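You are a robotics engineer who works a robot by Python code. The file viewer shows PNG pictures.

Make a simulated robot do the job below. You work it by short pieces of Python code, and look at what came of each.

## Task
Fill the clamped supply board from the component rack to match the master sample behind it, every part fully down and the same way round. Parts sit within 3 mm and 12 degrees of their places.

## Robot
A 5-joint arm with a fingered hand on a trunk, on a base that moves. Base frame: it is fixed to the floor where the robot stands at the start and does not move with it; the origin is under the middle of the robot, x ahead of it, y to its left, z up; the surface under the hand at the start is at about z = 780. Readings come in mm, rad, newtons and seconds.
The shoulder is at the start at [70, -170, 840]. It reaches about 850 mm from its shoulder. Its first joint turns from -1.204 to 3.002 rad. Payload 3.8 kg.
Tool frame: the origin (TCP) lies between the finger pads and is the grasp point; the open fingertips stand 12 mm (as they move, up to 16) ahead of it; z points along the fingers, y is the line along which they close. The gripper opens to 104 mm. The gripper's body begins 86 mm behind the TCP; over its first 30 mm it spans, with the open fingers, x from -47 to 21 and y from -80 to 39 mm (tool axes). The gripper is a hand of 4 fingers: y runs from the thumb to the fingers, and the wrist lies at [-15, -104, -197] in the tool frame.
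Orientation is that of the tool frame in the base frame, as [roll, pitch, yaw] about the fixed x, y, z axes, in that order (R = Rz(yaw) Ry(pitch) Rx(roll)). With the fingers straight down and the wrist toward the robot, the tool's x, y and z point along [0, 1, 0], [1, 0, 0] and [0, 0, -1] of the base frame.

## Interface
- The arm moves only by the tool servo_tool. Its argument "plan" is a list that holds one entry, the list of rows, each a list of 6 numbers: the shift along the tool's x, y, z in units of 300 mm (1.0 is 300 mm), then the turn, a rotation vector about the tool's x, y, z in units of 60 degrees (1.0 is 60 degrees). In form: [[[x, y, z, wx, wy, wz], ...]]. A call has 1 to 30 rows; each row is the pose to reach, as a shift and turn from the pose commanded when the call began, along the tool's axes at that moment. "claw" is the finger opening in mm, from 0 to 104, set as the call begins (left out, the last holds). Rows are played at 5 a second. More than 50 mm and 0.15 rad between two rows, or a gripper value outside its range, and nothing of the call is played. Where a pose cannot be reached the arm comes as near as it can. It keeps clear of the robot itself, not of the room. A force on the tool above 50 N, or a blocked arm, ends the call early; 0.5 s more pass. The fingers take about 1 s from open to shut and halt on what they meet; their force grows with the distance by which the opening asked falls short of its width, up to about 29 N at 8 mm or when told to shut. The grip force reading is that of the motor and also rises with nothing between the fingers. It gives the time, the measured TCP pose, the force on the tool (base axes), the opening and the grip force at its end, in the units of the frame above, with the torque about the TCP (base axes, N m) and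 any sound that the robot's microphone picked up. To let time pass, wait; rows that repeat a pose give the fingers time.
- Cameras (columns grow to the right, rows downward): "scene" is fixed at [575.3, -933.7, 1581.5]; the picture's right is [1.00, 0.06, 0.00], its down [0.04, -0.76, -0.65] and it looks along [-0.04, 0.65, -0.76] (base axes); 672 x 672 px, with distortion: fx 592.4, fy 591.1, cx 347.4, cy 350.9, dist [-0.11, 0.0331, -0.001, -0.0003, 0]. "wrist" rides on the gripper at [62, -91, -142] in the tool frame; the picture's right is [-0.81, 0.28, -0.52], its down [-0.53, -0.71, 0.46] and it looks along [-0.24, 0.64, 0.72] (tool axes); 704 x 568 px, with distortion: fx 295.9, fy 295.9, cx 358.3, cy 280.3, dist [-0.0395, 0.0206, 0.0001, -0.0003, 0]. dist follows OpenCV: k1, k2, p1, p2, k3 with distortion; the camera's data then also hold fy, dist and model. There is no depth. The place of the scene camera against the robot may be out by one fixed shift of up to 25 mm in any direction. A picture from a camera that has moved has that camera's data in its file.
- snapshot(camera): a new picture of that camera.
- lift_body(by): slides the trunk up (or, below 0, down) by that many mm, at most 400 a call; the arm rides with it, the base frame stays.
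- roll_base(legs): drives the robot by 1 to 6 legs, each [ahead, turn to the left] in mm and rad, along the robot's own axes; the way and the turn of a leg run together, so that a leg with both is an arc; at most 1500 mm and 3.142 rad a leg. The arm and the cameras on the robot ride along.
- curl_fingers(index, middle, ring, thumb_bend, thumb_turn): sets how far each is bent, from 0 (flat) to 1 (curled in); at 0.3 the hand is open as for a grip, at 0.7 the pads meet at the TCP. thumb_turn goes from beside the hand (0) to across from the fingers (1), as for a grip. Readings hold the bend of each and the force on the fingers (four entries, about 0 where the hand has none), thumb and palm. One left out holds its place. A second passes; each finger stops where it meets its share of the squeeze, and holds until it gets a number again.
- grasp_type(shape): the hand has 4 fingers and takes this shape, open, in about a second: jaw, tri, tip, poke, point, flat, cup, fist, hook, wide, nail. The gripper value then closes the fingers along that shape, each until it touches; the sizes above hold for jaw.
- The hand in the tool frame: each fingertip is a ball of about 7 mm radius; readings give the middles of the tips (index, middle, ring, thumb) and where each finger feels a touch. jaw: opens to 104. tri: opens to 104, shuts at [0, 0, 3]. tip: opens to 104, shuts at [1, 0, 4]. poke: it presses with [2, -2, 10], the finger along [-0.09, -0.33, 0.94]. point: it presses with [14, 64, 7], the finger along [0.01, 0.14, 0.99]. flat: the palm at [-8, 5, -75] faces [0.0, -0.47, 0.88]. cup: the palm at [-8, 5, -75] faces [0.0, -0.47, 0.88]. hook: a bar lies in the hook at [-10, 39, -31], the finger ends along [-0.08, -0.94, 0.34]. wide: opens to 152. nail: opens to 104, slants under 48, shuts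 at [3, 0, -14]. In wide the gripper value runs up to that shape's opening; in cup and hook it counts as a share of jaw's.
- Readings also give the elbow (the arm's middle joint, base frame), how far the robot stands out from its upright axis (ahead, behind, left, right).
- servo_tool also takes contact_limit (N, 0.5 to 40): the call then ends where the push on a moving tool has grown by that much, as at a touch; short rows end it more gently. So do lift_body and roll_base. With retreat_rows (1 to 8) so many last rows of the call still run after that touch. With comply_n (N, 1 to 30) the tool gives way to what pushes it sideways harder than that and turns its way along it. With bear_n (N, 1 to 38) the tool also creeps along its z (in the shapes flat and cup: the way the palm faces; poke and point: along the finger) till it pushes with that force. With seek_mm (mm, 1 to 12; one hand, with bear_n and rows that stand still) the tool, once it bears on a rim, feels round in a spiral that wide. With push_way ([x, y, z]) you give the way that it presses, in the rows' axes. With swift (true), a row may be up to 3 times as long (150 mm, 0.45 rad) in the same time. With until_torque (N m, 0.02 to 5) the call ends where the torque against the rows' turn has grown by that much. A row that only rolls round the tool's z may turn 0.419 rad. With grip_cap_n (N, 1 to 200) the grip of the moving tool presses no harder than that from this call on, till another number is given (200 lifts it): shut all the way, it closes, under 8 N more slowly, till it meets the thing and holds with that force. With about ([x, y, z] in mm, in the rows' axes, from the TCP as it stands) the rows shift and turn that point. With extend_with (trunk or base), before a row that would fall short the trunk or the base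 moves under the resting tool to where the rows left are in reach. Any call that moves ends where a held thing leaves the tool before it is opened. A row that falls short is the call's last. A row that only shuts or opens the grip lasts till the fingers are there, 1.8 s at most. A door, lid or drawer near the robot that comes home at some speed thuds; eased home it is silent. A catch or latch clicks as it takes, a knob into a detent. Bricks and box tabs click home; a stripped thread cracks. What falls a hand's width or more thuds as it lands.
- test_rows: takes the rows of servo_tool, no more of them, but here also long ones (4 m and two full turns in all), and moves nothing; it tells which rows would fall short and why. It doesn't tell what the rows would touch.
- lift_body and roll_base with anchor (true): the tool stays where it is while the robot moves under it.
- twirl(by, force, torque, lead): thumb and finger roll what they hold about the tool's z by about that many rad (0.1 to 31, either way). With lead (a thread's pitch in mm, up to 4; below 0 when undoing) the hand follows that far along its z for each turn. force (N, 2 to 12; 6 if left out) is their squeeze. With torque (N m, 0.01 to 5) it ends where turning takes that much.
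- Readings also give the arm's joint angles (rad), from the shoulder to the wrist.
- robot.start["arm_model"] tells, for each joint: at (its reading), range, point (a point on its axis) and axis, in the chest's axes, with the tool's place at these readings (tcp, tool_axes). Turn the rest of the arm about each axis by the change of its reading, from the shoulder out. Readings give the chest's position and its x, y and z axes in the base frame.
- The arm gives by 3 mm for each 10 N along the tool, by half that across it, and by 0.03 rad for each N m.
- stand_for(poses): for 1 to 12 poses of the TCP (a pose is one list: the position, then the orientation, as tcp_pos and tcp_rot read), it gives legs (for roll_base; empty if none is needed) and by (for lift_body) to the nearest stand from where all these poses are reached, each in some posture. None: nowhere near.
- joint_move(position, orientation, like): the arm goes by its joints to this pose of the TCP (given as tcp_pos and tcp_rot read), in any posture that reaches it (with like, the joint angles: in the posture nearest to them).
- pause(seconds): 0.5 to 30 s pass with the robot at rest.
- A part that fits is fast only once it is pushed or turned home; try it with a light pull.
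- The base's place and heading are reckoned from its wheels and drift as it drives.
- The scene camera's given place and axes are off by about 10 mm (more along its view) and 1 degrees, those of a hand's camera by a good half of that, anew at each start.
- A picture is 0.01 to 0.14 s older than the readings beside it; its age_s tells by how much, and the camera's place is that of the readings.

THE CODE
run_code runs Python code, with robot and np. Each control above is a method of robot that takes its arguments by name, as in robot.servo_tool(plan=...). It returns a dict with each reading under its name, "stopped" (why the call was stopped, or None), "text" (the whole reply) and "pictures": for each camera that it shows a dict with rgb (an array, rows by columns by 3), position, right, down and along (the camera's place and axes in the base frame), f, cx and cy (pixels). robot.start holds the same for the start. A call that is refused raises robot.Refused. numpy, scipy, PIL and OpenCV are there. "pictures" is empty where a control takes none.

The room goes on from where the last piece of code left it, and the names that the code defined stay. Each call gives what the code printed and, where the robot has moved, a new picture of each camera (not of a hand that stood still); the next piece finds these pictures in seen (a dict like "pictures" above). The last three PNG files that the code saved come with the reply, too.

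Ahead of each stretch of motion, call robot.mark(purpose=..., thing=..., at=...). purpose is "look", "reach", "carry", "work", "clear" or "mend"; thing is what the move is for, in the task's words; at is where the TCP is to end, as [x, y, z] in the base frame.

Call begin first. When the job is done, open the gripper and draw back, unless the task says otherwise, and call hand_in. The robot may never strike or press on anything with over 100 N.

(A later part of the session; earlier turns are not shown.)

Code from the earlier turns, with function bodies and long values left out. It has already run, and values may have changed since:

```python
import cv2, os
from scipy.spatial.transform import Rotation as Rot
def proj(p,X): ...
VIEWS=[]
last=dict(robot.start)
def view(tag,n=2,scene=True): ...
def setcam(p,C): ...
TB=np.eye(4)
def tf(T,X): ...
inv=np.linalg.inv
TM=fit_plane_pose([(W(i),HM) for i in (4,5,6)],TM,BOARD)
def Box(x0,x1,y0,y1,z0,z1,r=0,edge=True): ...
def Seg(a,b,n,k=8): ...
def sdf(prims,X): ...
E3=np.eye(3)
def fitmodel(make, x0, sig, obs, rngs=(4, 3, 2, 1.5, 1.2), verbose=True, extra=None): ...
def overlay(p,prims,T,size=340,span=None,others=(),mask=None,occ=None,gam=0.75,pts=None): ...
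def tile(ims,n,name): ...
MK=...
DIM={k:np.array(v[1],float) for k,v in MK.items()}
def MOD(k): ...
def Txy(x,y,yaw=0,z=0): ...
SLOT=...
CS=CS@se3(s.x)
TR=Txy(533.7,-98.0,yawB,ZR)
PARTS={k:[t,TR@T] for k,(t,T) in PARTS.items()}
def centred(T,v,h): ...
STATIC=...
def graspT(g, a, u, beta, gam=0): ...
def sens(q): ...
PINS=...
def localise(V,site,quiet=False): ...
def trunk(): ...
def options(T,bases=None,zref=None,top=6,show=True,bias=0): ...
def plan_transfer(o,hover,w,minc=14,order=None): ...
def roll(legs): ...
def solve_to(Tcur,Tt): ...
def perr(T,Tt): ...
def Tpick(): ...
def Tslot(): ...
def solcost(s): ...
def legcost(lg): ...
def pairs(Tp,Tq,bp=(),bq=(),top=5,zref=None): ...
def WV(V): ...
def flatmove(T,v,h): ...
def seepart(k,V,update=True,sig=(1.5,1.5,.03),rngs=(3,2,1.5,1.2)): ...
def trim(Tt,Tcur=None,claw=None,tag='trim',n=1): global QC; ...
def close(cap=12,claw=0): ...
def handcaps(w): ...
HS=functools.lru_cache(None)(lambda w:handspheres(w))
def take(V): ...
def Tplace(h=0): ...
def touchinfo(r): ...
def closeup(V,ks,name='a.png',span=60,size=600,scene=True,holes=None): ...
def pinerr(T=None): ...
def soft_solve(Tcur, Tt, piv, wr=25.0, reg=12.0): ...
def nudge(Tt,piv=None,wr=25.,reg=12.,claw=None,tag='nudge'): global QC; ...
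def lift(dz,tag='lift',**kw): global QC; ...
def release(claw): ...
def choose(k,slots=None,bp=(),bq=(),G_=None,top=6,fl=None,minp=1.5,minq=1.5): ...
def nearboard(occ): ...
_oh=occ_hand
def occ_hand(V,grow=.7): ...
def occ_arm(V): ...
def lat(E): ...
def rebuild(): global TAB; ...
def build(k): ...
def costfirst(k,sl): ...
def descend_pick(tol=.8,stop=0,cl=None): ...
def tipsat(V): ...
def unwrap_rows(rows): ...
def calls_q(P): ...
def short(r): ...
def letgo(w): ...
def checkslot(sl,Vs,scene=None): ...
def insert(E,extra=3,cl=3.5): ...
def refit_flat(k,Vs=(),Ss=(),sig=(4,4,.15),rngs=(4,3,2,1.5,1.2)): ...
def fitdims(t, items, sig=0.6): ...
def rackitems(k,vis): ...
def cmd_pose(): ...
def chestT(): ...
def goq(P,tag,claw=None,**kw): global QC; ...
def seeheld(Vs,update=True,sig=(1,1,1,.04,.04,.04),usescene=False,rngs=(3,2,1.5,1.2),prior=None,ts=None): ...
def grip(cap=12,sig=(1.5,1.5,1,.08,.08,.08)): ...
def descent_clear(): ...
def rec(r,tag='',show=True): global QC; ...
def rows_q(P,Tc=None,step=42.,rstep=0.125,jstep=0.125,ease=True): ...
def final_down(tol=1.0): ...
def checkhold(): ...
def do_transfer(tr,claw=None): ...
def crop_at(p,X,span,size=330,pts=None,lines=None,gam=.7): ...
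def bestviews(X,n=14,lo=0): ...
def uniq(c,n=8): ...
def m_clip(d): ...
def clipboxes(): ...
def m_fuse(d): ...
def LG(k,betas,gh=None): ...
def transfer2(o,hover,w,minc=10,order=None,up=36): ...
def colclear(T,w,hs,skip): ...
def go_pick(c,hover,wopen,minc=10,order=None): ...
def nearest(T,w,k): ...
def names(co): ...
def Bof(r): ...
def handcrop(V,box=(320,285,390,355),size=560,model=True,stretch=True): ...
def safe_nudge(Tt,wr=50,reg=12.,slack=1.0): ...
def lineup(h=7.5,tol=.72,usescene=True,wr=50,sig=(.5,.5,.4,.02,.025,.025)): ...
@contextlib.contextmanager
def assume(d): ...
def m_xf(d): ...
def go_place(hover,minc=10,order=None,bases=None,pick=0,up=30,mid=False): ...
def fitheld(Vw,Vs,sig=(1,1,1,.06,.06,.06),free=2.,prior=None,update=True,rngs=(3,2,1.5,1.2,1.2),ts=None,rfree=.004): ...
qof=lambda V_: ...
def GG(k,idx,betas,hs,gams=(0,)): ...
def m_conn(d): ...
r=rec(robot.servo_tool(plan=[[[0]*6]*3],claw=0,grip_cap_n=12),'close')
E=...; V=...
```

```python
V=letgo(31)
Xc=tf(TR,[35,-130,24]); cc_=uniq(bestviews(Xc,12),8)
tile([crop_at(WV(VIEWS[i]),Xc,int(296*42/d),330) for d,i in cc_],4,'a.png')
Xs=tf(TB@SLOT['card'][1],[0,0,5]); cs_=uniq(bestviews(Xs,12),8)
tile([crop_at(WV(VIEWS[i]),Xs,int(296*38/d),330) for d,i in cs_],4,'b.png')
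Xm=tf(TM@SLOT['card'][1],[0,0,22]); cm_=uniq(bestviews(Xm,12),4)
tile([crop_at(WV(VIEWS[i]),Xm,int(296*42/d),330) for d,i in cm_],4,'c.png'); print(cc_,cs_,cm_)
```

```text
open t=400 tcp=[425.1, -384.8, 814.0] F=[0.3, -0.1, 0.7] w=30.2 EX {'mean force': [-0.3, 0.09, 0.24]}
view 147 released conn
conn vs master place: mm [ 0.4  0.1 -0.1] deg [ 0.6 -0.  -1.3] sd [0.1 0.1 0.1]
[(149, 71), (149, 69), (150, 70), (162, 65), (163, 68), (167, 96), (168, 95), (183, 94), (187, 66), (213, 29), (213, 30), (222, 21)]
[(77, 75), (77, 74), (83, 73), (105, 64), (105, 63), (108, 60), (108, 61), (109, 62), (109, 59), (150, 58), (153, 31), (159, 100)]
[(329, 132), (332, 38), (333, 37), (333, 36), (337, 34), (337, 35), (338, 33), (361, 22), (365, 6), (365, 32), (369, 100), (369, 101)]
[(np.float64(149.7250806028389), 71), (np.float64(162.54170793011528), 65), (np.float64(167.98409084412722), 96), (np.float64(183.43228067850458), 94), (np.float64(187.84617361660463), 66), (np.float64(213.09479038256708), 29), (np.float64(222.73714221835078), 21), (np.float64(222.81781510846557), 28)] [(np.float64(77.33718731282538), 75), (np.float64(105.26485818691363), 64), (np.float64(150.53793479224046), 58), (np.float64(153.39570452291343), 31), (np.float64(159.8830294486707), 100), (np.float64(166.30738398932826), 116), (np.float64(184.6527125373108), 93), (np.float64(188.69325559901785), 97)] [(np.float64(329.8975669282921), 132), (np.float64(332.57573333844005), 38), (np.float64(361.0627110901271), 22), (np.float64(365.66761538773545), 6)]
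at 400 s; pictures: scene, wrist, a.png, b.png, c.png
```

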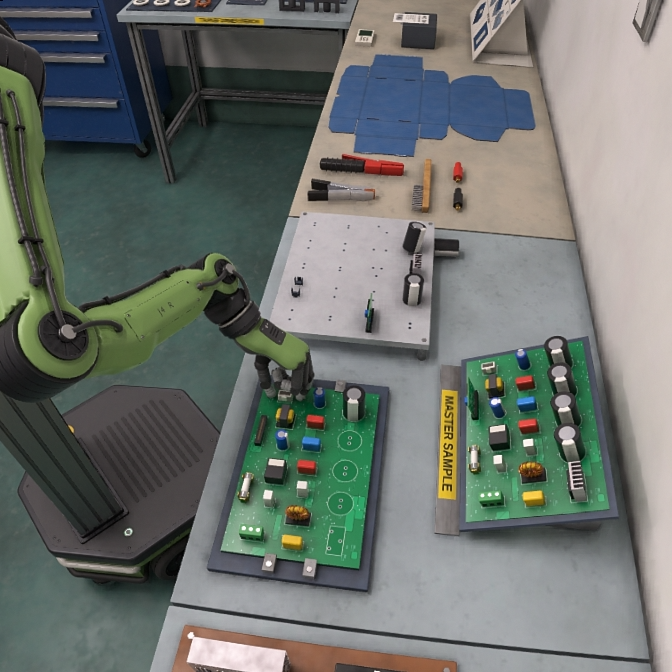

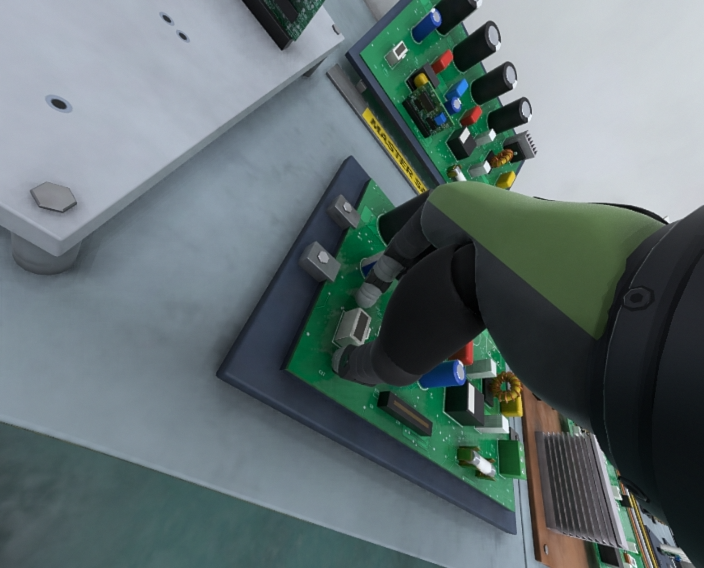

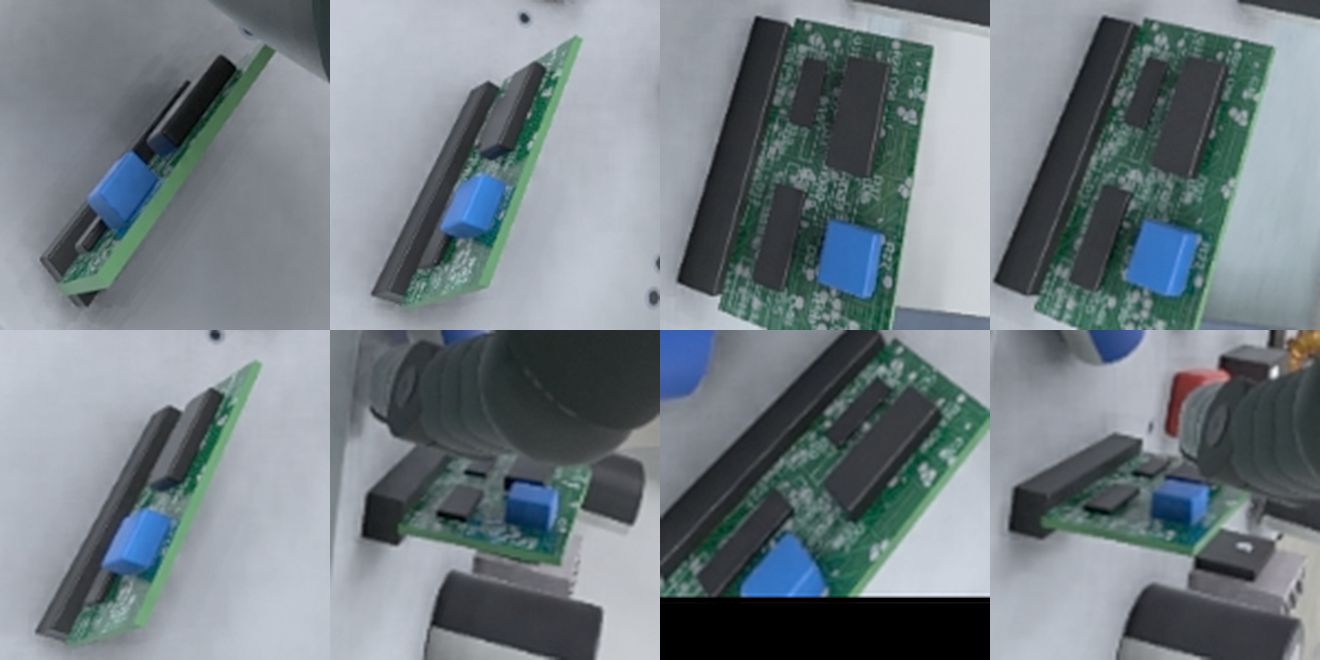

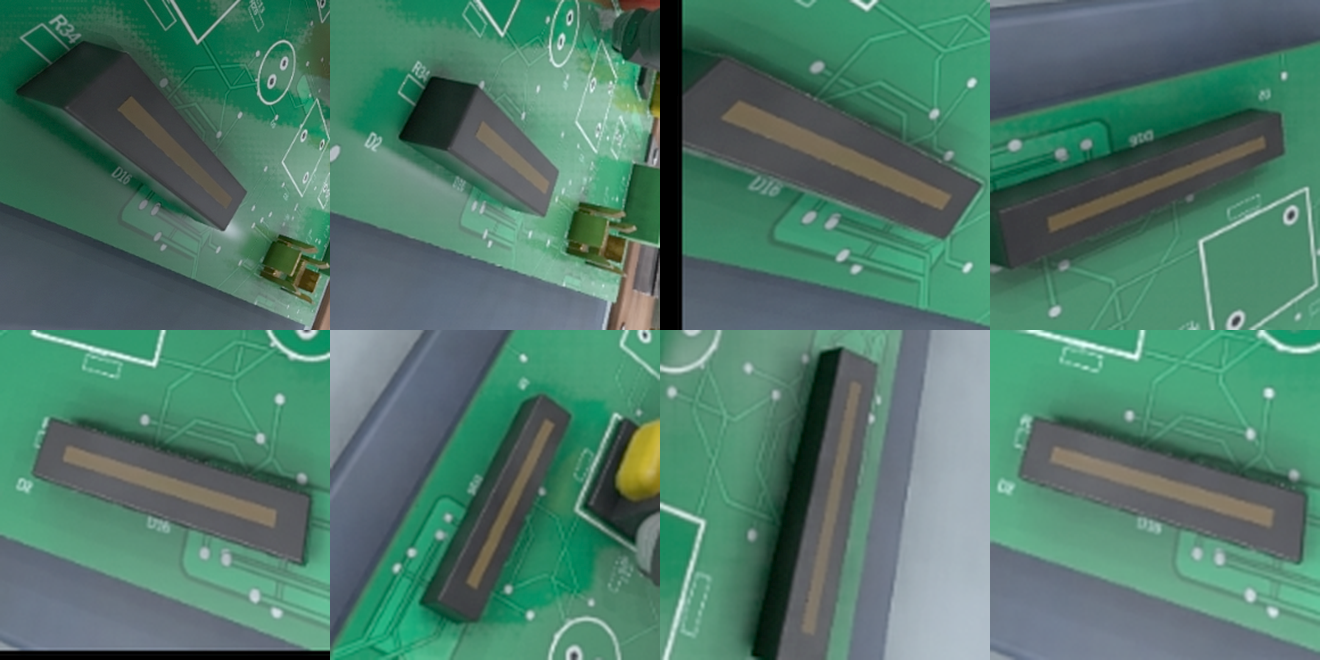

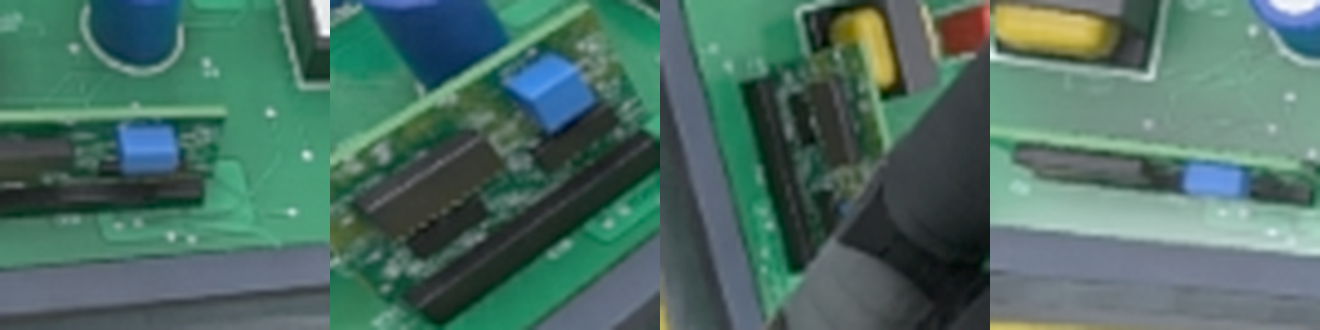

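```python
def m_sock(d):
    hx,hy,z,sx,sy=d
    return [Box(-hx,hx,-hy,hy,0,z,.2),Seg([-sx,-sy,z],[-sx,sy,z],[0,0,1],14),Seg([sx,-sy,z],[sx,sy,z],[0,0,1],14),Seg([-sx,-sy,z],[sx,-sy,z],[0,0,1],3),Seg([-sx,sy,z],[sx,sy,z],[0,0,1],3)]
Tsk=TB@SLOT['card'][1]; vs=[i for d,i in cs_]
obs=[dict(p=WV(VIEWS[i]),occ=_oh(VIEWS[i],2)) for i in vs]
x_,sd,_=fitmodel(lambda x:(m_sock(x[3:]),[Tsk@Txy(x[0],x[1],np.degrees(x[2]),0)]*len(obs)),np.r_[0,0,0,4.75,27,9,1.3,21.5],np.r_[1,1,.01,1,1,1,.5,2],obs,(4,3,2,1.5,1.2,1.2)); print(x_,sd); xS=x_
tile([overlay(WV(VIEWS[i]),m_sock(xS[3:]),Tsk@Txy(xS[0],xS[1],np.degrees(xS[2]),0),400) for i in vs[:6]],3,'a.png')
def rectplane(p,T,xoff,ys,zs,res=10):
    Y,Z=np.meshgrid(np.arange(ys[0],ys[1],-1/res),np.arange(zs[0],zs[1],-1/res)); P=np.c_[np.full(Y.size,xoff),Y.ravel(),Z.ravel()]; uv=proj(p,tf(T,P)).reshape(Y.shape+(2,)).astype(np.float32)
    im=cv2.remap(p['rgb'],uv[...,0],uv[...,1],cv2.INTER_CUBIC); im=(255*(im/255.)**.7).astype(np.uint8)
    for y in range(-30,31,10): cv2.line(im,(int((ys[0]-y)*res),0),(int((ys[0]-y)*res),12),(255,255,0),1)
    for z in range(0,51,10): cv2.line(im,(0,int((zs[0]-z)*res)),(12,int((zs[0]-z)*res)),(255,255,0),1)
    return im
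Tc0=PARTS['card'][1]
tile([rectplane(WV(VIEWS[96]),Tc0,-.8,(33,-33),(48,-2),9),rectplane(WV(VIEWS[94]),Tc0,-.8,(33,-33),(48,-2),9),rectplane(WV(VIEWS[38]),TM@SLOT['card'][1],-.8,(33,-33),(48,-2),9),rectplane(WV(VIEWS[100]),TM@SLOT['card'][1],-.8,(33,-33),(48,-2),9)],2,'b.png')
```

```text
n [68, 76, 66, 82, 59, 86, 75, 59] med px 0.19 inl 0.90
[ 0.22 -0.01  0.    5.98 25.78  8.95  0.   20.38] [0.01 0.02 0.   0.02 0.03 0.04 0.01 0.05]
at 400 s; pictures: a.png, b.png
```

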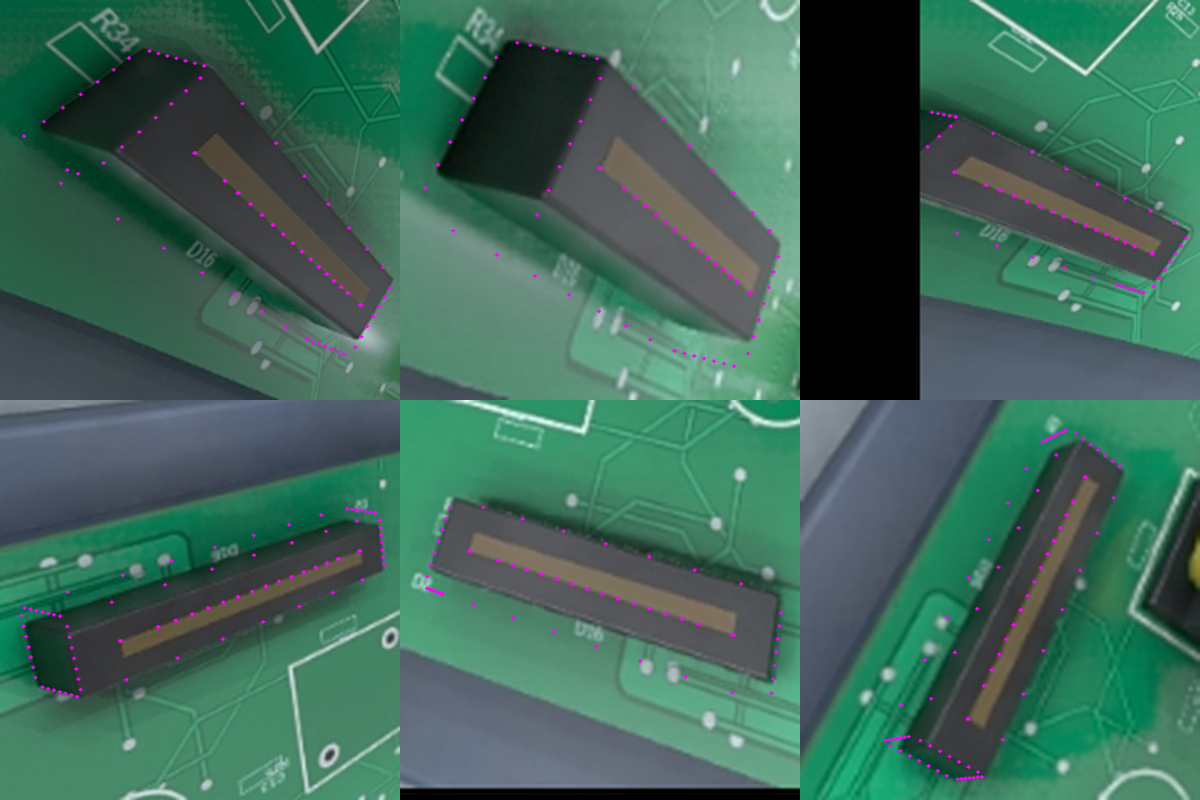

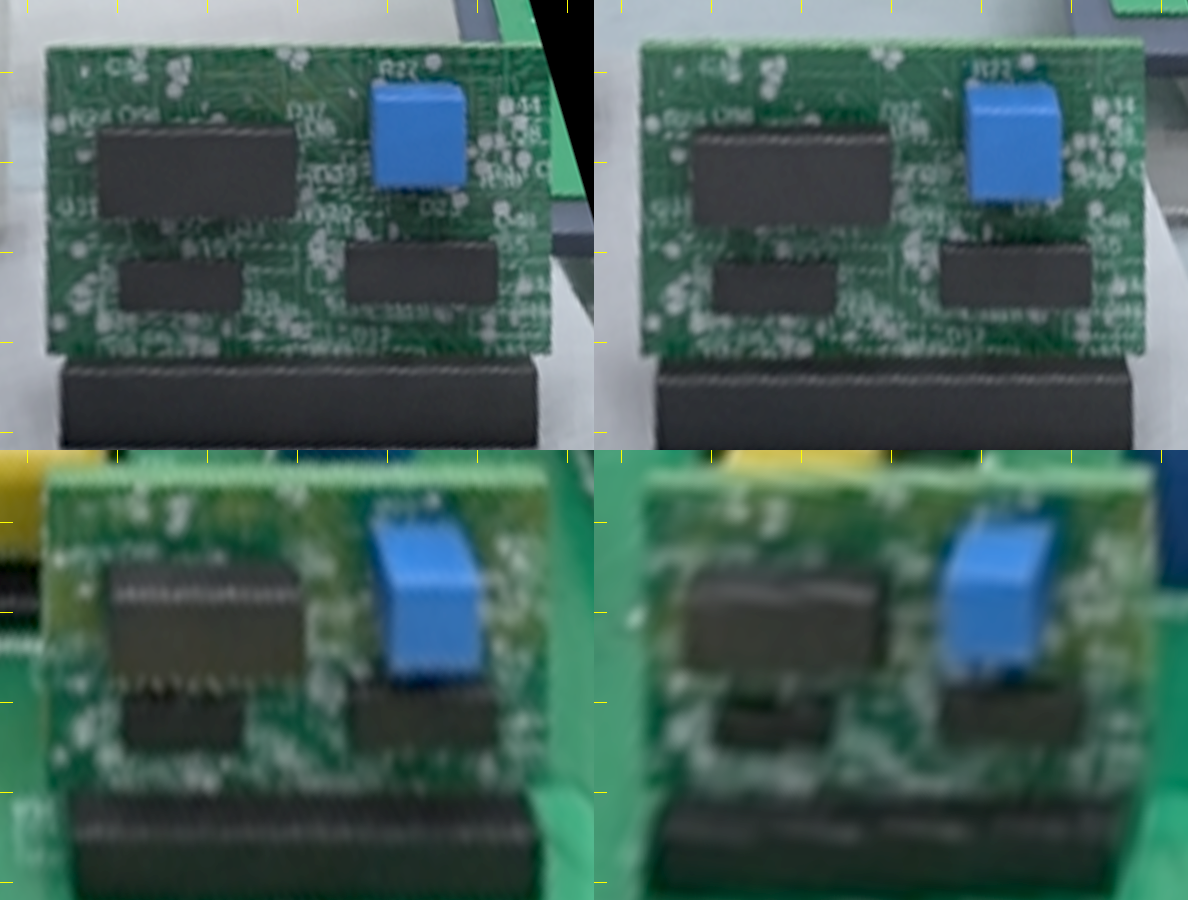

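```python
obs=[dict(p=WV(VIEWS[i]),occ=_oh(VIEWS[i],2)) for i in vs]
x_,sd,_=fitmodel(lambda x:(m_sock(x[3:]),[Tsk@Txy(x[0],x[1],np.degrees(x[2]),0)]*len(obs)),np.r_[1.4,0,0,4.8,25.8,9,1.2,20.4],np.r_[1,1,.01,1,1,1,.5,2],obs,(2,1.5,1.2,1.2)); print(x_,sd); xS=x_
tile([overlay(WV(VIEWS[i]),m_sock(xS[3:]),Tsk@Txy(xS[0],xS[1],np.degrees(xS[2]),0),400) for i in vs[:6]],3,'a.png')
def m_card(d):
    hy,z0,z1, a0,a1,a2,a3,at, b0,b1,b2,b3,bt, c0,c1,c2,c3,ct, e0,e1,e2,e3,et=d
    return [Box(-.8,.8,-hy,hy,z0,z1),Box(-.8-at,-.8,a0,a1,a2,a3,.2),Box(-.8-bt,-.8,b0,b1,b2,b3,.3),Box(-.8-ct,-.8,c0,c1,c2,c3,.1),Box(-.8-et,-.8,e0,e1,e2,e3,.1)]
dK=np.array([28,8.7,42.8, 0,22,24.7,33.7,3.3, -18,-8.3,29,38.7,6, 6,19.7,13.7,19,1.3, -22,-5.5,14.7,21,1.6])
vk=[71,65,96,94,66,29,21,28,97,100,144,145]; sockR=(m_sock(xS[3:])[:1],TR@Txy(35,-130,0,0))
obs=[dict(p=WV(VIEWS[i]),occ=_oh(VIEWS[i],2),others=[sockR]) for i in vk]
sg_=np.r_[1,1,.5,.02,.05,.02,np.ones(len(dK))*.7]; sg_[7]=.02
x_,sd,_=fitmodel(lambda x:(m_card(x[6:]),[centred(Tc0,x[:6],9)]*len(obs)),np.r_[np.zeros(6),dK],sg_,obs,(2.5,2,1.5,1.2,1.2)); print(x_); Tc1=centred(Tc0,x_[:6],9); dK=x_[6:]
L_=inv(TR)@Tc1; print(tf(L_,[0,0,9]),Rot.from_matrix(L_[:3,:3]).as_euler('xyz',degrees=True))
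tile([overlay(WV(VIEWS[i]),m_card(dK),Tc1,400,others=[sockR]) for i in vk[:6]],3,'b.png')
obs=[dict(p=WV(VIEWS[i]),occ=_oh(VIEWS[i],2)) for i in(132,38,6,100,109,22,34)]; Tm1=TM@SLOT['card'][1]@Txy(1.4,0,0,0)
x_,sd,_=fitmodel(lambda x:(m_card(dK),[centred(Tm1,x,9)]*len(obs)),np.zeros(6),(1,1,1.5,.02,.03,.02),obs,(2,1.5,1.2,1.2)); print('master',x_[:3],np.degrees(x_[3:]),sd)
```

```text
n [83, 92, 70, 91, 69, 94, 83, 69] med px 0.17 inl 0.89
[ 1.42 -0.01  0.    4.92 25.74  9.04  1.23 20.42] [0.01 0.02 0.   0.02 0.03 0.03 0.01 0.04]
   n [130, 240, 221, 233, 228, 135, 204, 222, 298, 300, 211, 85] med px 0.27 inl 0.81
[ -0.64  -0.14   0.2   -0.     0.02   0.    28.     8.7   42.53   0.32  22.71  24.48  33.7    3.11 -17.85  -8.1   28.72  38.6    5.91   6.08  20.    13.34
  19.72   0.52 -21.84  -5.06  14.58  21.27   1.21]
[  34.48 -130.22    9.43] [ 0.18 -1.4   0.13]
   n [128, 302, 134, 310, 306, 103, 302] med px 0.34 inl 0.77
master [-0.97 -0.23  0.98] [ 0.02  0.08 -0.32] [0.09 0.07 0.09 0.   0.   0.  ]
at 400 s; pictures: a.png, b.png
```

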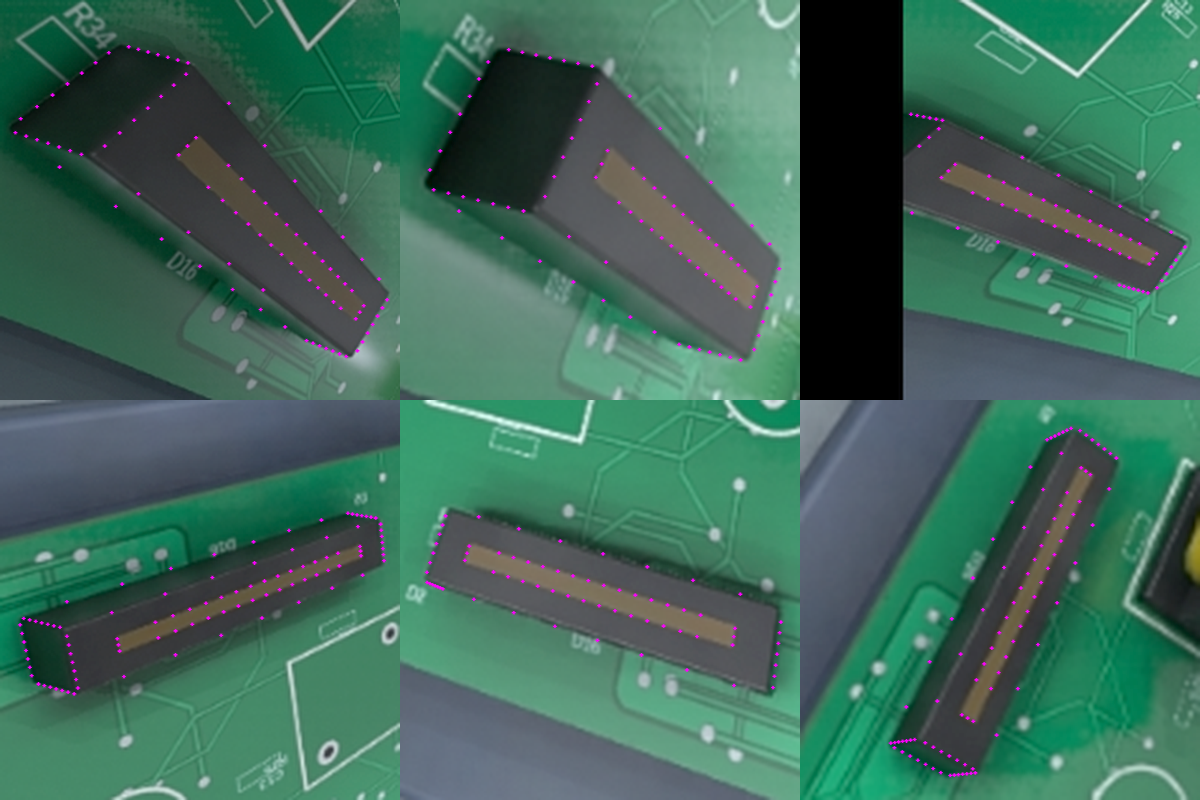

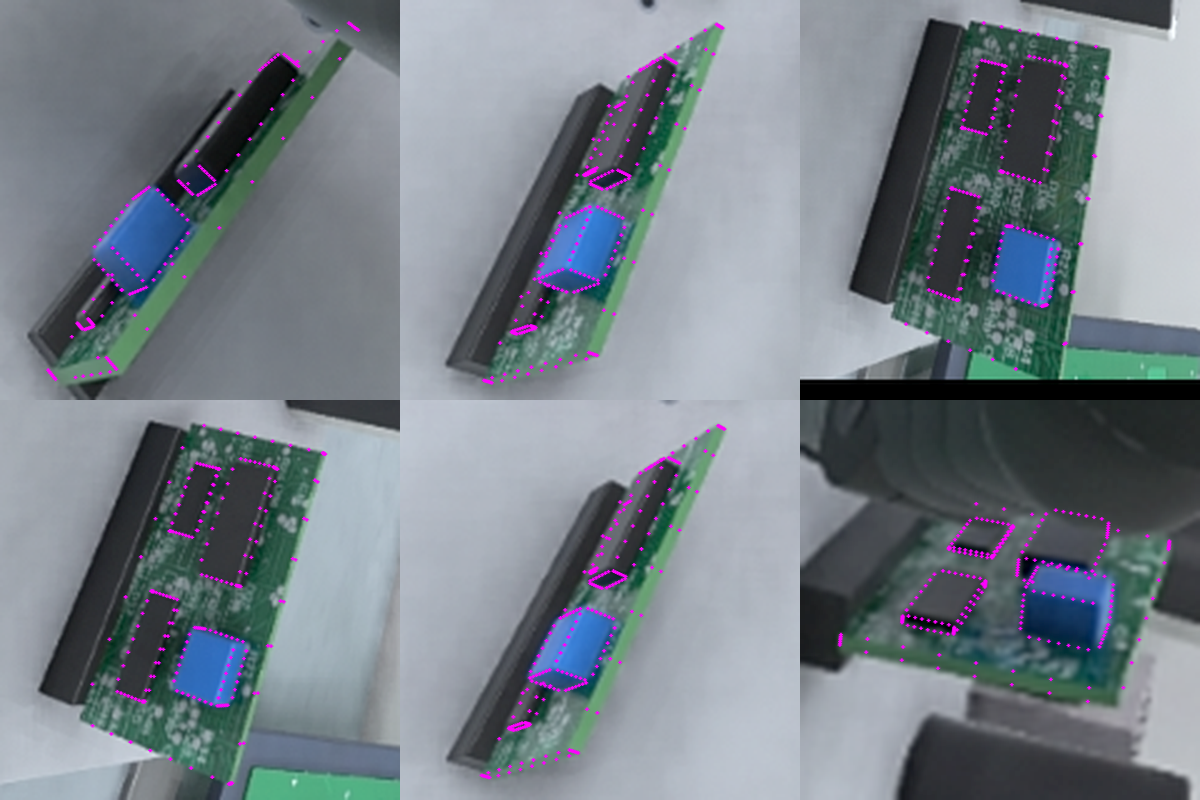

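```python
SLOT['card']=type(SLOT['card'])([SLOT['card'][0],Tsk_:=SLOT['card'][1]@Txy(xS[0],xS[1],0,0)]) if abs(SLOT['card'][1][0,3]+80.8)<.2 else SLOT['card']
STATIC['socket']=([Box(-4.9,4.9,-25.75,25.75,0,9.05)],TB@SLOT['card'][1]); STATIC['rackclips']=([Box(-4.9,4.9,-25.75,25.75,0,9.05)],TR@Txy(35,-130,0,0))
def m_card(d):
    hy,z0,z1, a0,a1,a2,a3,at, b0,b1,b2,b3,bt, c0,c1,c2,c3,ct, e0,e1,e2,e3,et,th=d
    P=[Box(-th,th,-hy,hy,z0,z1),Box(-th-at,-th,a0,a1,a2,a3,.2),Box(-th-bt,-th,b0,b1,b2,b3,.3),Box(-th-ct,-th,c0,c1,c2,c3,.1),Box(-th-et,-th,e0,e1,e2,e3,.1)]
    return P+[Seg([s*th,-hy,z1],[s*th,hy,z1],[0,0,1],26) for s in(1,-1)]
Tci=TR@Txy(35,-130,0,0); dK=np.array([28,9,43, 0.3,22.5,24.7,33.9,3.3, -17.9,-8.1,29,38.8,6, 6,20,13.7,19.7,1.3, -21.9,-5.1,14.7,21.4,1.6,.8])
obs=[dict(p=WV(VIEWS[i]),occ=_oh(VIEWS[i],2),others=[sockR]) for i in vk+[86,87,77,5] if 'T' in VIEWS[i]]+[dict(p=setcam(VIEWS[i]['s'],CS),occ=occ_arm(VIEWS[i]),others=[sockR],rs=.7) for i in(147,144)]
sg_=np.r_[.4,.5,.02,.01,.05,.01,np.ones(len(dK))*.7]; sg_[7]=.02; sg_[-1]=.1
x_,sd,_=fitmodel(lambda x:(m_card(x[6:]),[centred(Tci,x[:6],9)]*len(obs)),np.r_[np.zeros(6),dK],sg_,obs,(1.5,1.2,1.2,1.)); print(x_); Tc1=centred(Tci,x_[:6],9); dK=x_[6:]
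L_=inv(TR)@Tc1; print(tf(L_,[0,0,9]),Rot.from_matrix(L_[:3,:3]).as_euler('xyz',degrees=True))
tile([overlay(WV(VIEWS[i]),m_card(dK),Tc1,400,others=[sockR]) for i in vk[:5]]+[overlay(setcam(VIEWS[147]['s'],CS),m_card(dK)+[sockR[0][0]],Tc1,400)],3,'b.png')
obs=[dict(p=WV(VIEWS[i]),occ=_oh(VIEWS[i],2)) for i in(132,38,6,100,109,22,34)]; Tm1=TM@SLOT['card'][1]
x_,sd,_=fitmodel(lambda x:(m_card(dK),[centred(Tm1,x,9)]*len(obs)),np.zeros(6),(1,1,1.5,.02,.03,.02),obs,(2,1.5,1.2,1.2)); print('master',x_[:3],np.degrees(x_[3:]),sd)
```

```text
n [171, 289, 179, 268, 265, 133, 230, 231, 322, 323, 218, 75, 52, 34, 0, 279, 198, 199] med px 0.27 inl 0.81
[ -1.56  -0.23   0.01   0.     0.04   0.    28.     9.01  43.08   0.36  22.47  24.96  33.76   4.38 -17.82  -8.    28.91  38.63   7.09   6.11  20.05  13.77
  19.92   0.6  -21.89  -5.01  14.85  21.28   1.15   0.06]
[  33.44 -130.23    9.01] [0.24 2.12 0.26]
   n [158, 347, 223, 355, 357, 113, 355] med px 0.35 inl 0.73
master [-2.9  -0.05  1.89] [0.29 3.08 0.51] [0.09 0.07 0.07 0.   0.   0.  ]
at 400 s; pictures: b.png
```

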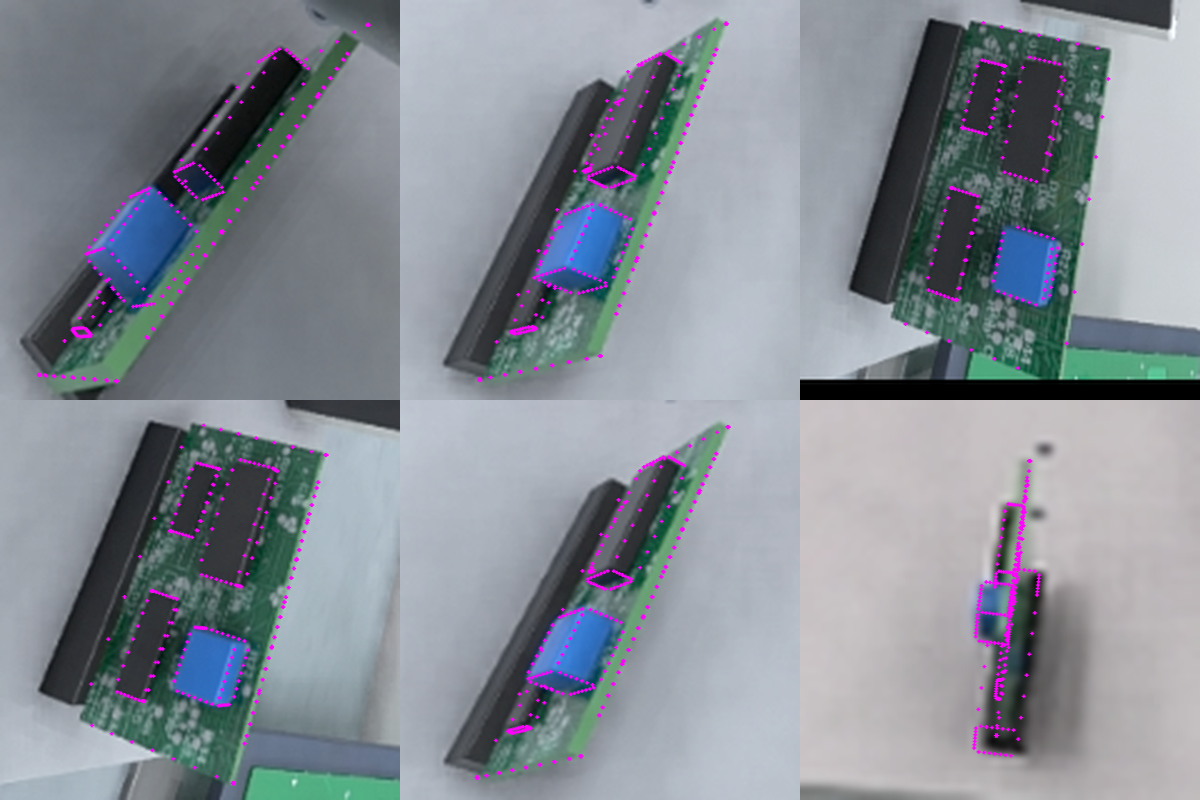

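```python
dK0=np.array([28,9,43, 0.3,22.5,24.7,33.9,3.3, -17.9,-8.1,29,38.8,6, 6,20,13.7,19.7,1.3, -21.9,-5.1,14.7,21.4,1.6,.8])
obs=[dict(p=WV(VIEWS[i]),occ=_oh(VIEWS[i],2),others=[sockR]) for i in vk+[86,87]]+[dict(p=setcam(VIEWS[i]['s'],CS),occ=occ_arm(VIEWS[i]),others=[sockR],rs=.7) for i in(147,144)]
sg_=np.r_[.3,.5,.02,.01,.02,.01,np.ones(len(dK0))*.5]; sg_[7]=.02; sg_[-1]=.003
best=None
for tilt in(-2.2,-3.2,-4):
    Tci=centred(TR@Txy(34.8,-130.2,0,0),np.array([0,0,0,0,np.radians(tilt),0]),9)
    x_,sd,sc=fitmodel(lambda x:(m_card(x[6:]),[centred(Tci,x[:6],9)]*len(obs)),np.r_[np.zeros(6),dK0],sg_,obs,(1.2,1.2,1.)); Tc_=centred(Tci,x_[:6],9)
    L_=inv(TR)@Tc_; print(sc,tf(L_,[0,0,9]),Rot.from_matrix(L_[:3,:3]).as_euler('xyz',degrees=True),x_[6:])
    if best is None or sc>best[0]: best=(sc,Tc_,x_[6:])
_,Tc1,dK=best
tile([overlay(WV(VIEWS[i]),m_card(dK),Tc1,400,others=[sockR]) for i in vk[:5]]+[overlay(setcam(VIEWS[147]['s'],CS),m_card(dK)+[sockR[0][0]],Tc1,400)],3,'b.png')
obs=[dict(p=WV(VIEWS[i]),occ=_oh(VIEWS[i],2)) for i in(132,38,6,100,109,22,34)]
x_,sd,_=fitmodel(lambda x:(m_card(dK),[centred(Tm1,x,9)]*len(obs)),np.zeros(6),(1,1,1.5,.02,.03,.02),obs,(1.5,1.2,1.2)); print('master',x_[:3],np.degrees(x_[3:]),sd)
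```

```text
n [147, 297, 212, 280, 277, 134, 231, 232, 341, 338, 221, 80, 59, 35, 159, 160] med px 0.26 inl 0.86
1800.2590172134428 [  34.59 -130.26    9.  ] [ 0.16 -1.5   0.06] [ 27.97   9.    43.     0.37  22.71  24.93  34.09   3.23 -17.82  -8.06  29.14  39.01   5.93   6.13  19.84  14.36  19.89   1.43 -21.77  -5.08  15.26  21.66
   1.87   0.8 ]
   n [135, 306, 220, 280, 284, 133, 231, 233, 344, 338, 220, 78, 59, 31, 161, 162] med px 0.26 inl 0.84
1734.9745019090583 [  34.68 -130.27    9.  ] [ 0.18 -1.95  0.  ] [ 27.95   9.    43.09   0.34  22.13  25.26  34.34   3.81 -17.83  -7.98  29.2   38.85   5.86   6.14  19.85  14.4   19.85   1.57 -21.77  -5.07  15.27  21.67
   1.87   0.8 ]
   n [131, 282, 271, 278, 264, 142, 226, 218, 346, 335, 220, 82, 59, 33, 141, 141] med px 0.27 inl 0.80
1577.9527699779508 [  34.88 -130.26    9.01] [ 0.18 -4.93  0.07] [ 27.94   9.    43.     0.27  22.43  25.39  34.6    2.99 -17.85  -7.96  29.41  39.     4.91   6.1   19.84  14.5   20.21   1.47 -21.81  -5.08  15.34  21.93
   1.61   0.8 ]
   n [181, 350, 187, 358, 357, 113, 346] med px 0.33 inl 0.76
master [-0.53 -0.24  0.05] [ 0.13  0.53 -0.18] [0.08 0.07 0.07 0.   0.   0.  ]
at 400 s; pictures: b.png
```

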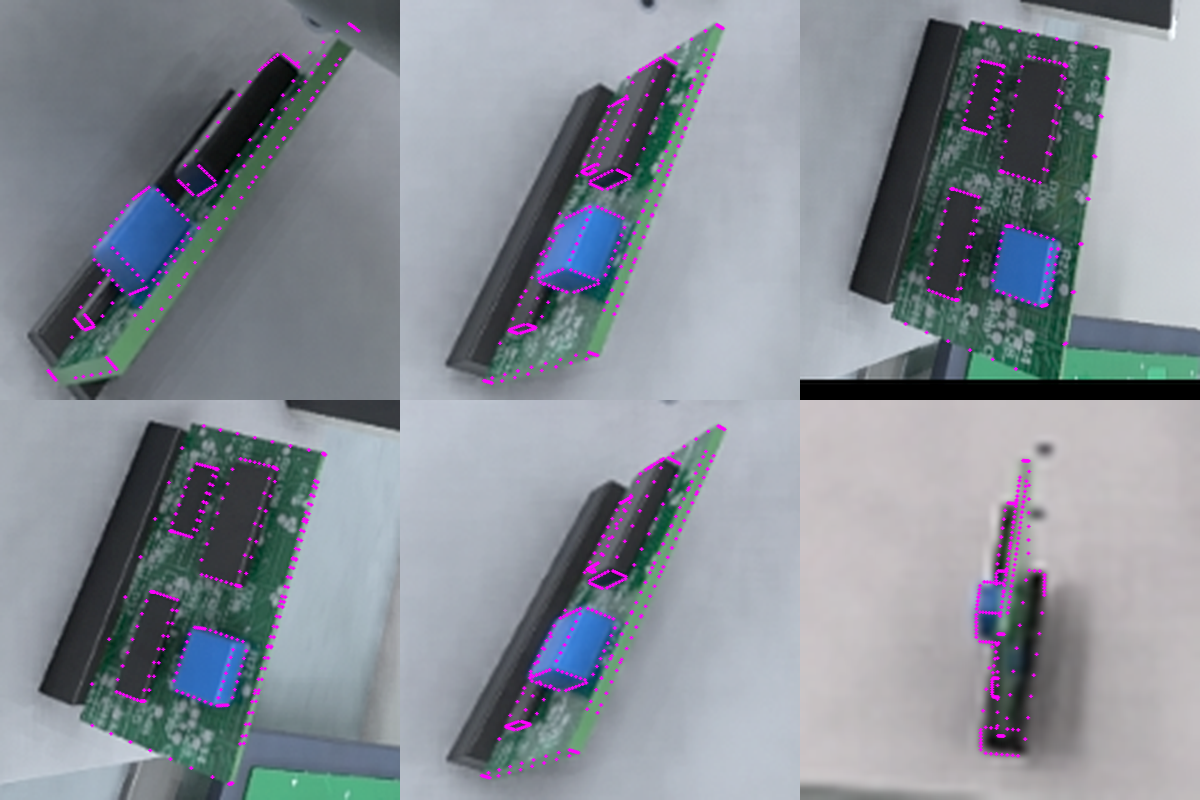

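```python
def m_card2(d): return m_card(d[:24])+[Box(-.8,.8,-d[24],d[24],d[25],9,0,bool(d[26]))]
MK['card']=(m_card2,)+tuple(MK['card'][1:]); DIM['card']=np.r_[dK,20,2,0]; PARTS['card'][1]=Tc1; PINS['card']=[(0,-20),(0,20)]
a_=np.array([1.,0,0]); G_=[((sg,b),graspT([-1.6+sg*.8,4.5,30.],sg*a_,np.cross(E3[2],sg*a_),b),5) for sg in(1,-1) for b in(-20,-10,0,10,20)]
ch=choose('card',['card'],G_=G_,top=6)
for c in ch[:4]:
    P_,R_,K_=HS(18); d_=sdf(MOD('card'),tf(c['G'],P_))-R_; P2,R2,K2=HS(2); d2=sdf(MOD('card'),tf(c['G'],P2))-R2
    print(c['n'],'open',d_.min().round(1),'shut, not tips',d2[K2=='h'].min().round(1),sens(c['o']['q']))
```

```text
0 c10.0 (1, 20) card f0 clr table 20.0 / xfmr 7.4 | [ -57. -233.] h54 [-0.11  0.75  1.82 -1.62  1.  ] z1301 -> [ -57. -233.] h30 [-0.57  0.9   2.26 -1.48  1.05] z1264
1 c10.9 (1, -20) card f0 clr table 20.0 / xfmr 9.5 | [ -57. -233.] h45 [-0.97  1.9   2.   -0.72  2.77] z1238 -> [ -57. -233.] h18 [-0.85  1.48  2.12 -0.51  1.99] z1242
2 c10.9 (1, 10) card f0 clr table 20.0 / xfmr 8.1 | [ -57. -233.] h48 [-0.07  0.65  1.79 -1.44  0.98] z1320 -> [ -57. -233.] h21 [-0.4   0.61  2.05 -1.19  0.74] z1322
3 c15.7 (1, 0) card f0 clr table 20.0 / xfmr 8.7 | [ -57. -233.] h36 [ 0.1   0.44  1.8  -1.38  0.76] z1296 -> [ -57. -233.] h27 [-0.98  1.53  2.22 -0.96  1.96] z1262
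(1, 20) open 5.3 shut, not tips 8.9 (array([0.04, 0.02, 0.06, 0.07, 0.03]), np.float64(21.383950115228945))
(1, -20) open 5.3 shut, not tips 5.4 (array([0.04, 0.07, 0.03, 0.05, 0.08]), np.float64(10.102196984292489))
(1, 10) open 5.3 shut, not tips 9.2 (array([0.03, 0.02, 0.07, 0.08, 0.03]), np.float64(23.690434348062542))
(1, 0) open 5.3 shut, not tips 9.3 (array([0.04, 0.02, 0.1 , 0.12, 0.03]), np.float64(37.03703166358208))
at 400 s; pictures: none, as the robot has not moved
```

```python
V=go_pick(ch[0],42,20); checkslot('conn',[],[V]); seepart('card',V,False,rngs=(1.5,1.2,1.)); closeup(V,['card'],span=80)
```

```text
transfer: trunk +50 to 1343, hover 42, order ba, clear (12.1, 'card', 33) rows 6 max tcp z 902
lift t=401 tcp=[426.3, -384.5, 862.2] F=[1.4, -0.1, -0.5] w=29.3
roll t=402 tcp=[443.6, -305.8, 863.7] F=[0.4, -0.5, -0.5] w=29.3
arm t=404 tcp=[550.1, -227.5, 901.9] F=[0.6, -0.3, -0.5] w=19.7
view 148 hover card
loc: rack 10 board 64 med 0.16 px; shift [-0.1  1.9  0.3] rot [-0.05 -0.01  0.2 ] tcp [ 556.7 -223.5  901.7]
err mm [-3.29  1.05 42.07] deg [-0.11  0.21 -0.04]
conn vs master place: mm [ 0.1  0.  -0.1] deg [-0.3  0.7  0.3] sd [0.4 1.  1.4]
card seen off by [0.15 0.13] -0.0 deg sd [0.05 0.1 ]
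at 404 s; pictures: scene, wrist, a.png
```

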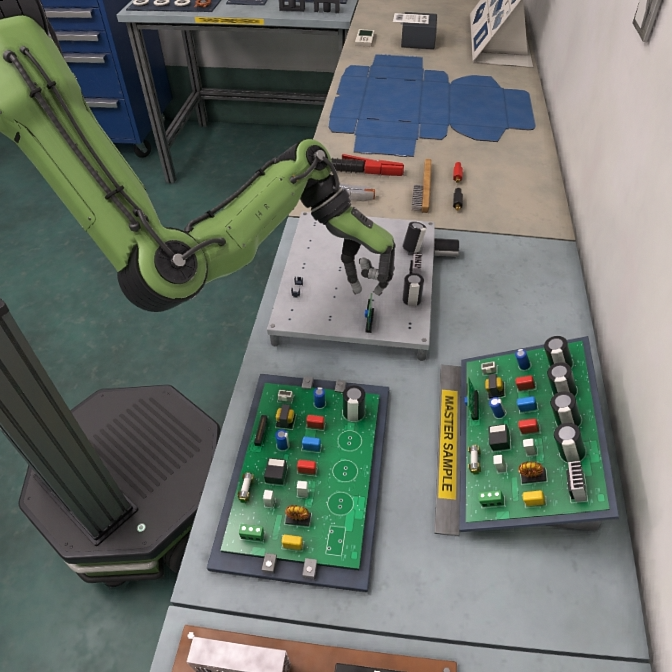

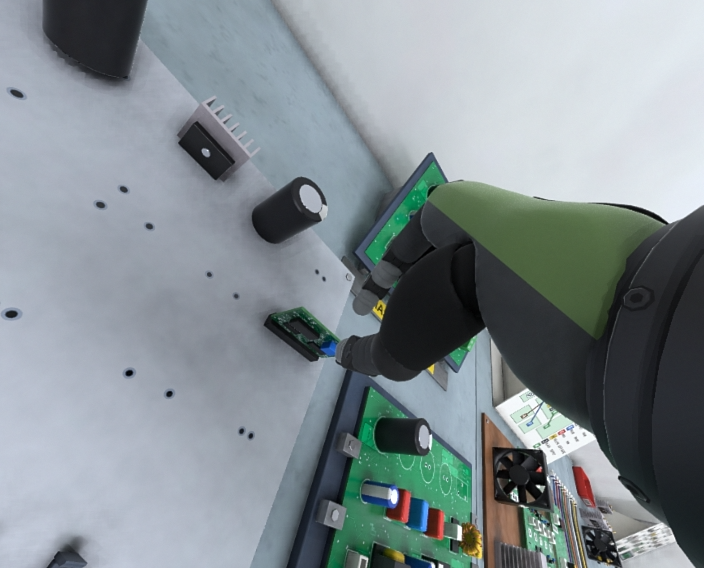

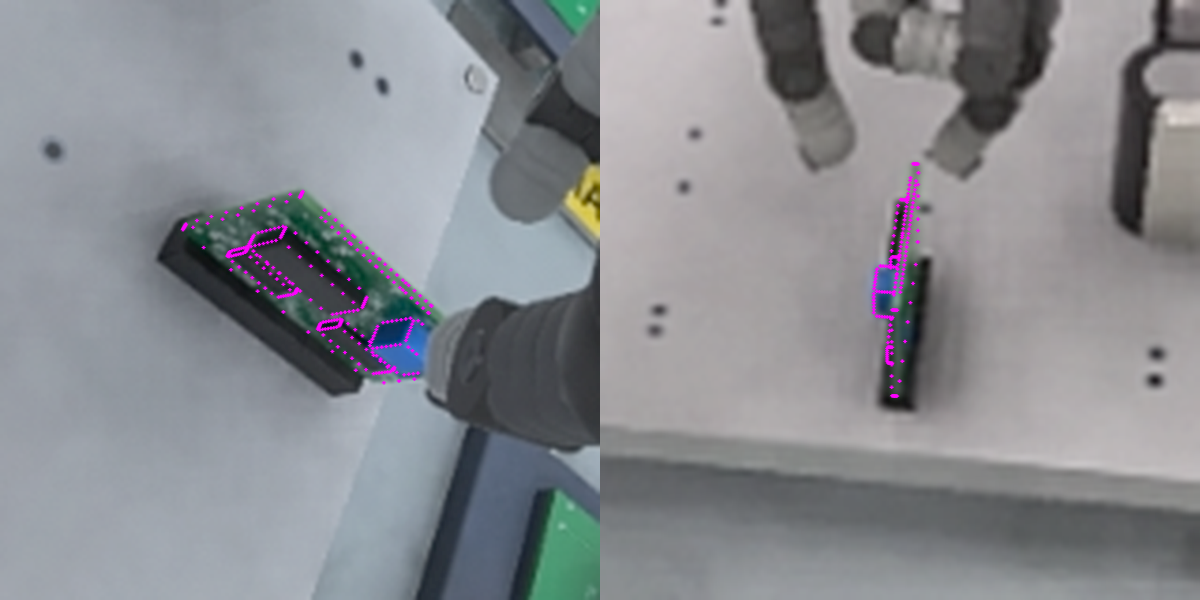

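```python
V=descend_pick(stop=0,cl=3); closeup(V,['card'],span=70)
```

```text
nudge dq [0.5, 2.7, -11.6, 14.0, 2.0] got [0.0, 3.0, -12.0, 10.0, 0.0] dz -40.7 F [0.4, 0.0, 0.4] 
down t=408 tcp=[553.1, -229.5, 859.4] F=[0.7, 0.0, -0.7] w=19.7
view 149 at card
loc: rack 8 board 35 med 0.15 px; shift [ 0.1 -0.1  0.4] rot [-0.03 -0.02 -0.01] tcp [ 560.  -225.7  859.8]
err mm [-0.02 -1.12  0.12] deg [-0.11 -0.   -0.02]
   tips in part frame [[16.6, 3.5, 30.6], [-17.9, 3.1, 31.1]] above rack [31.  30.6] ff [0.0, 0.0, 0.0, 0.0, 0.0, 0.0]
at 408 s; pictures: scene, wrist, a.png
```

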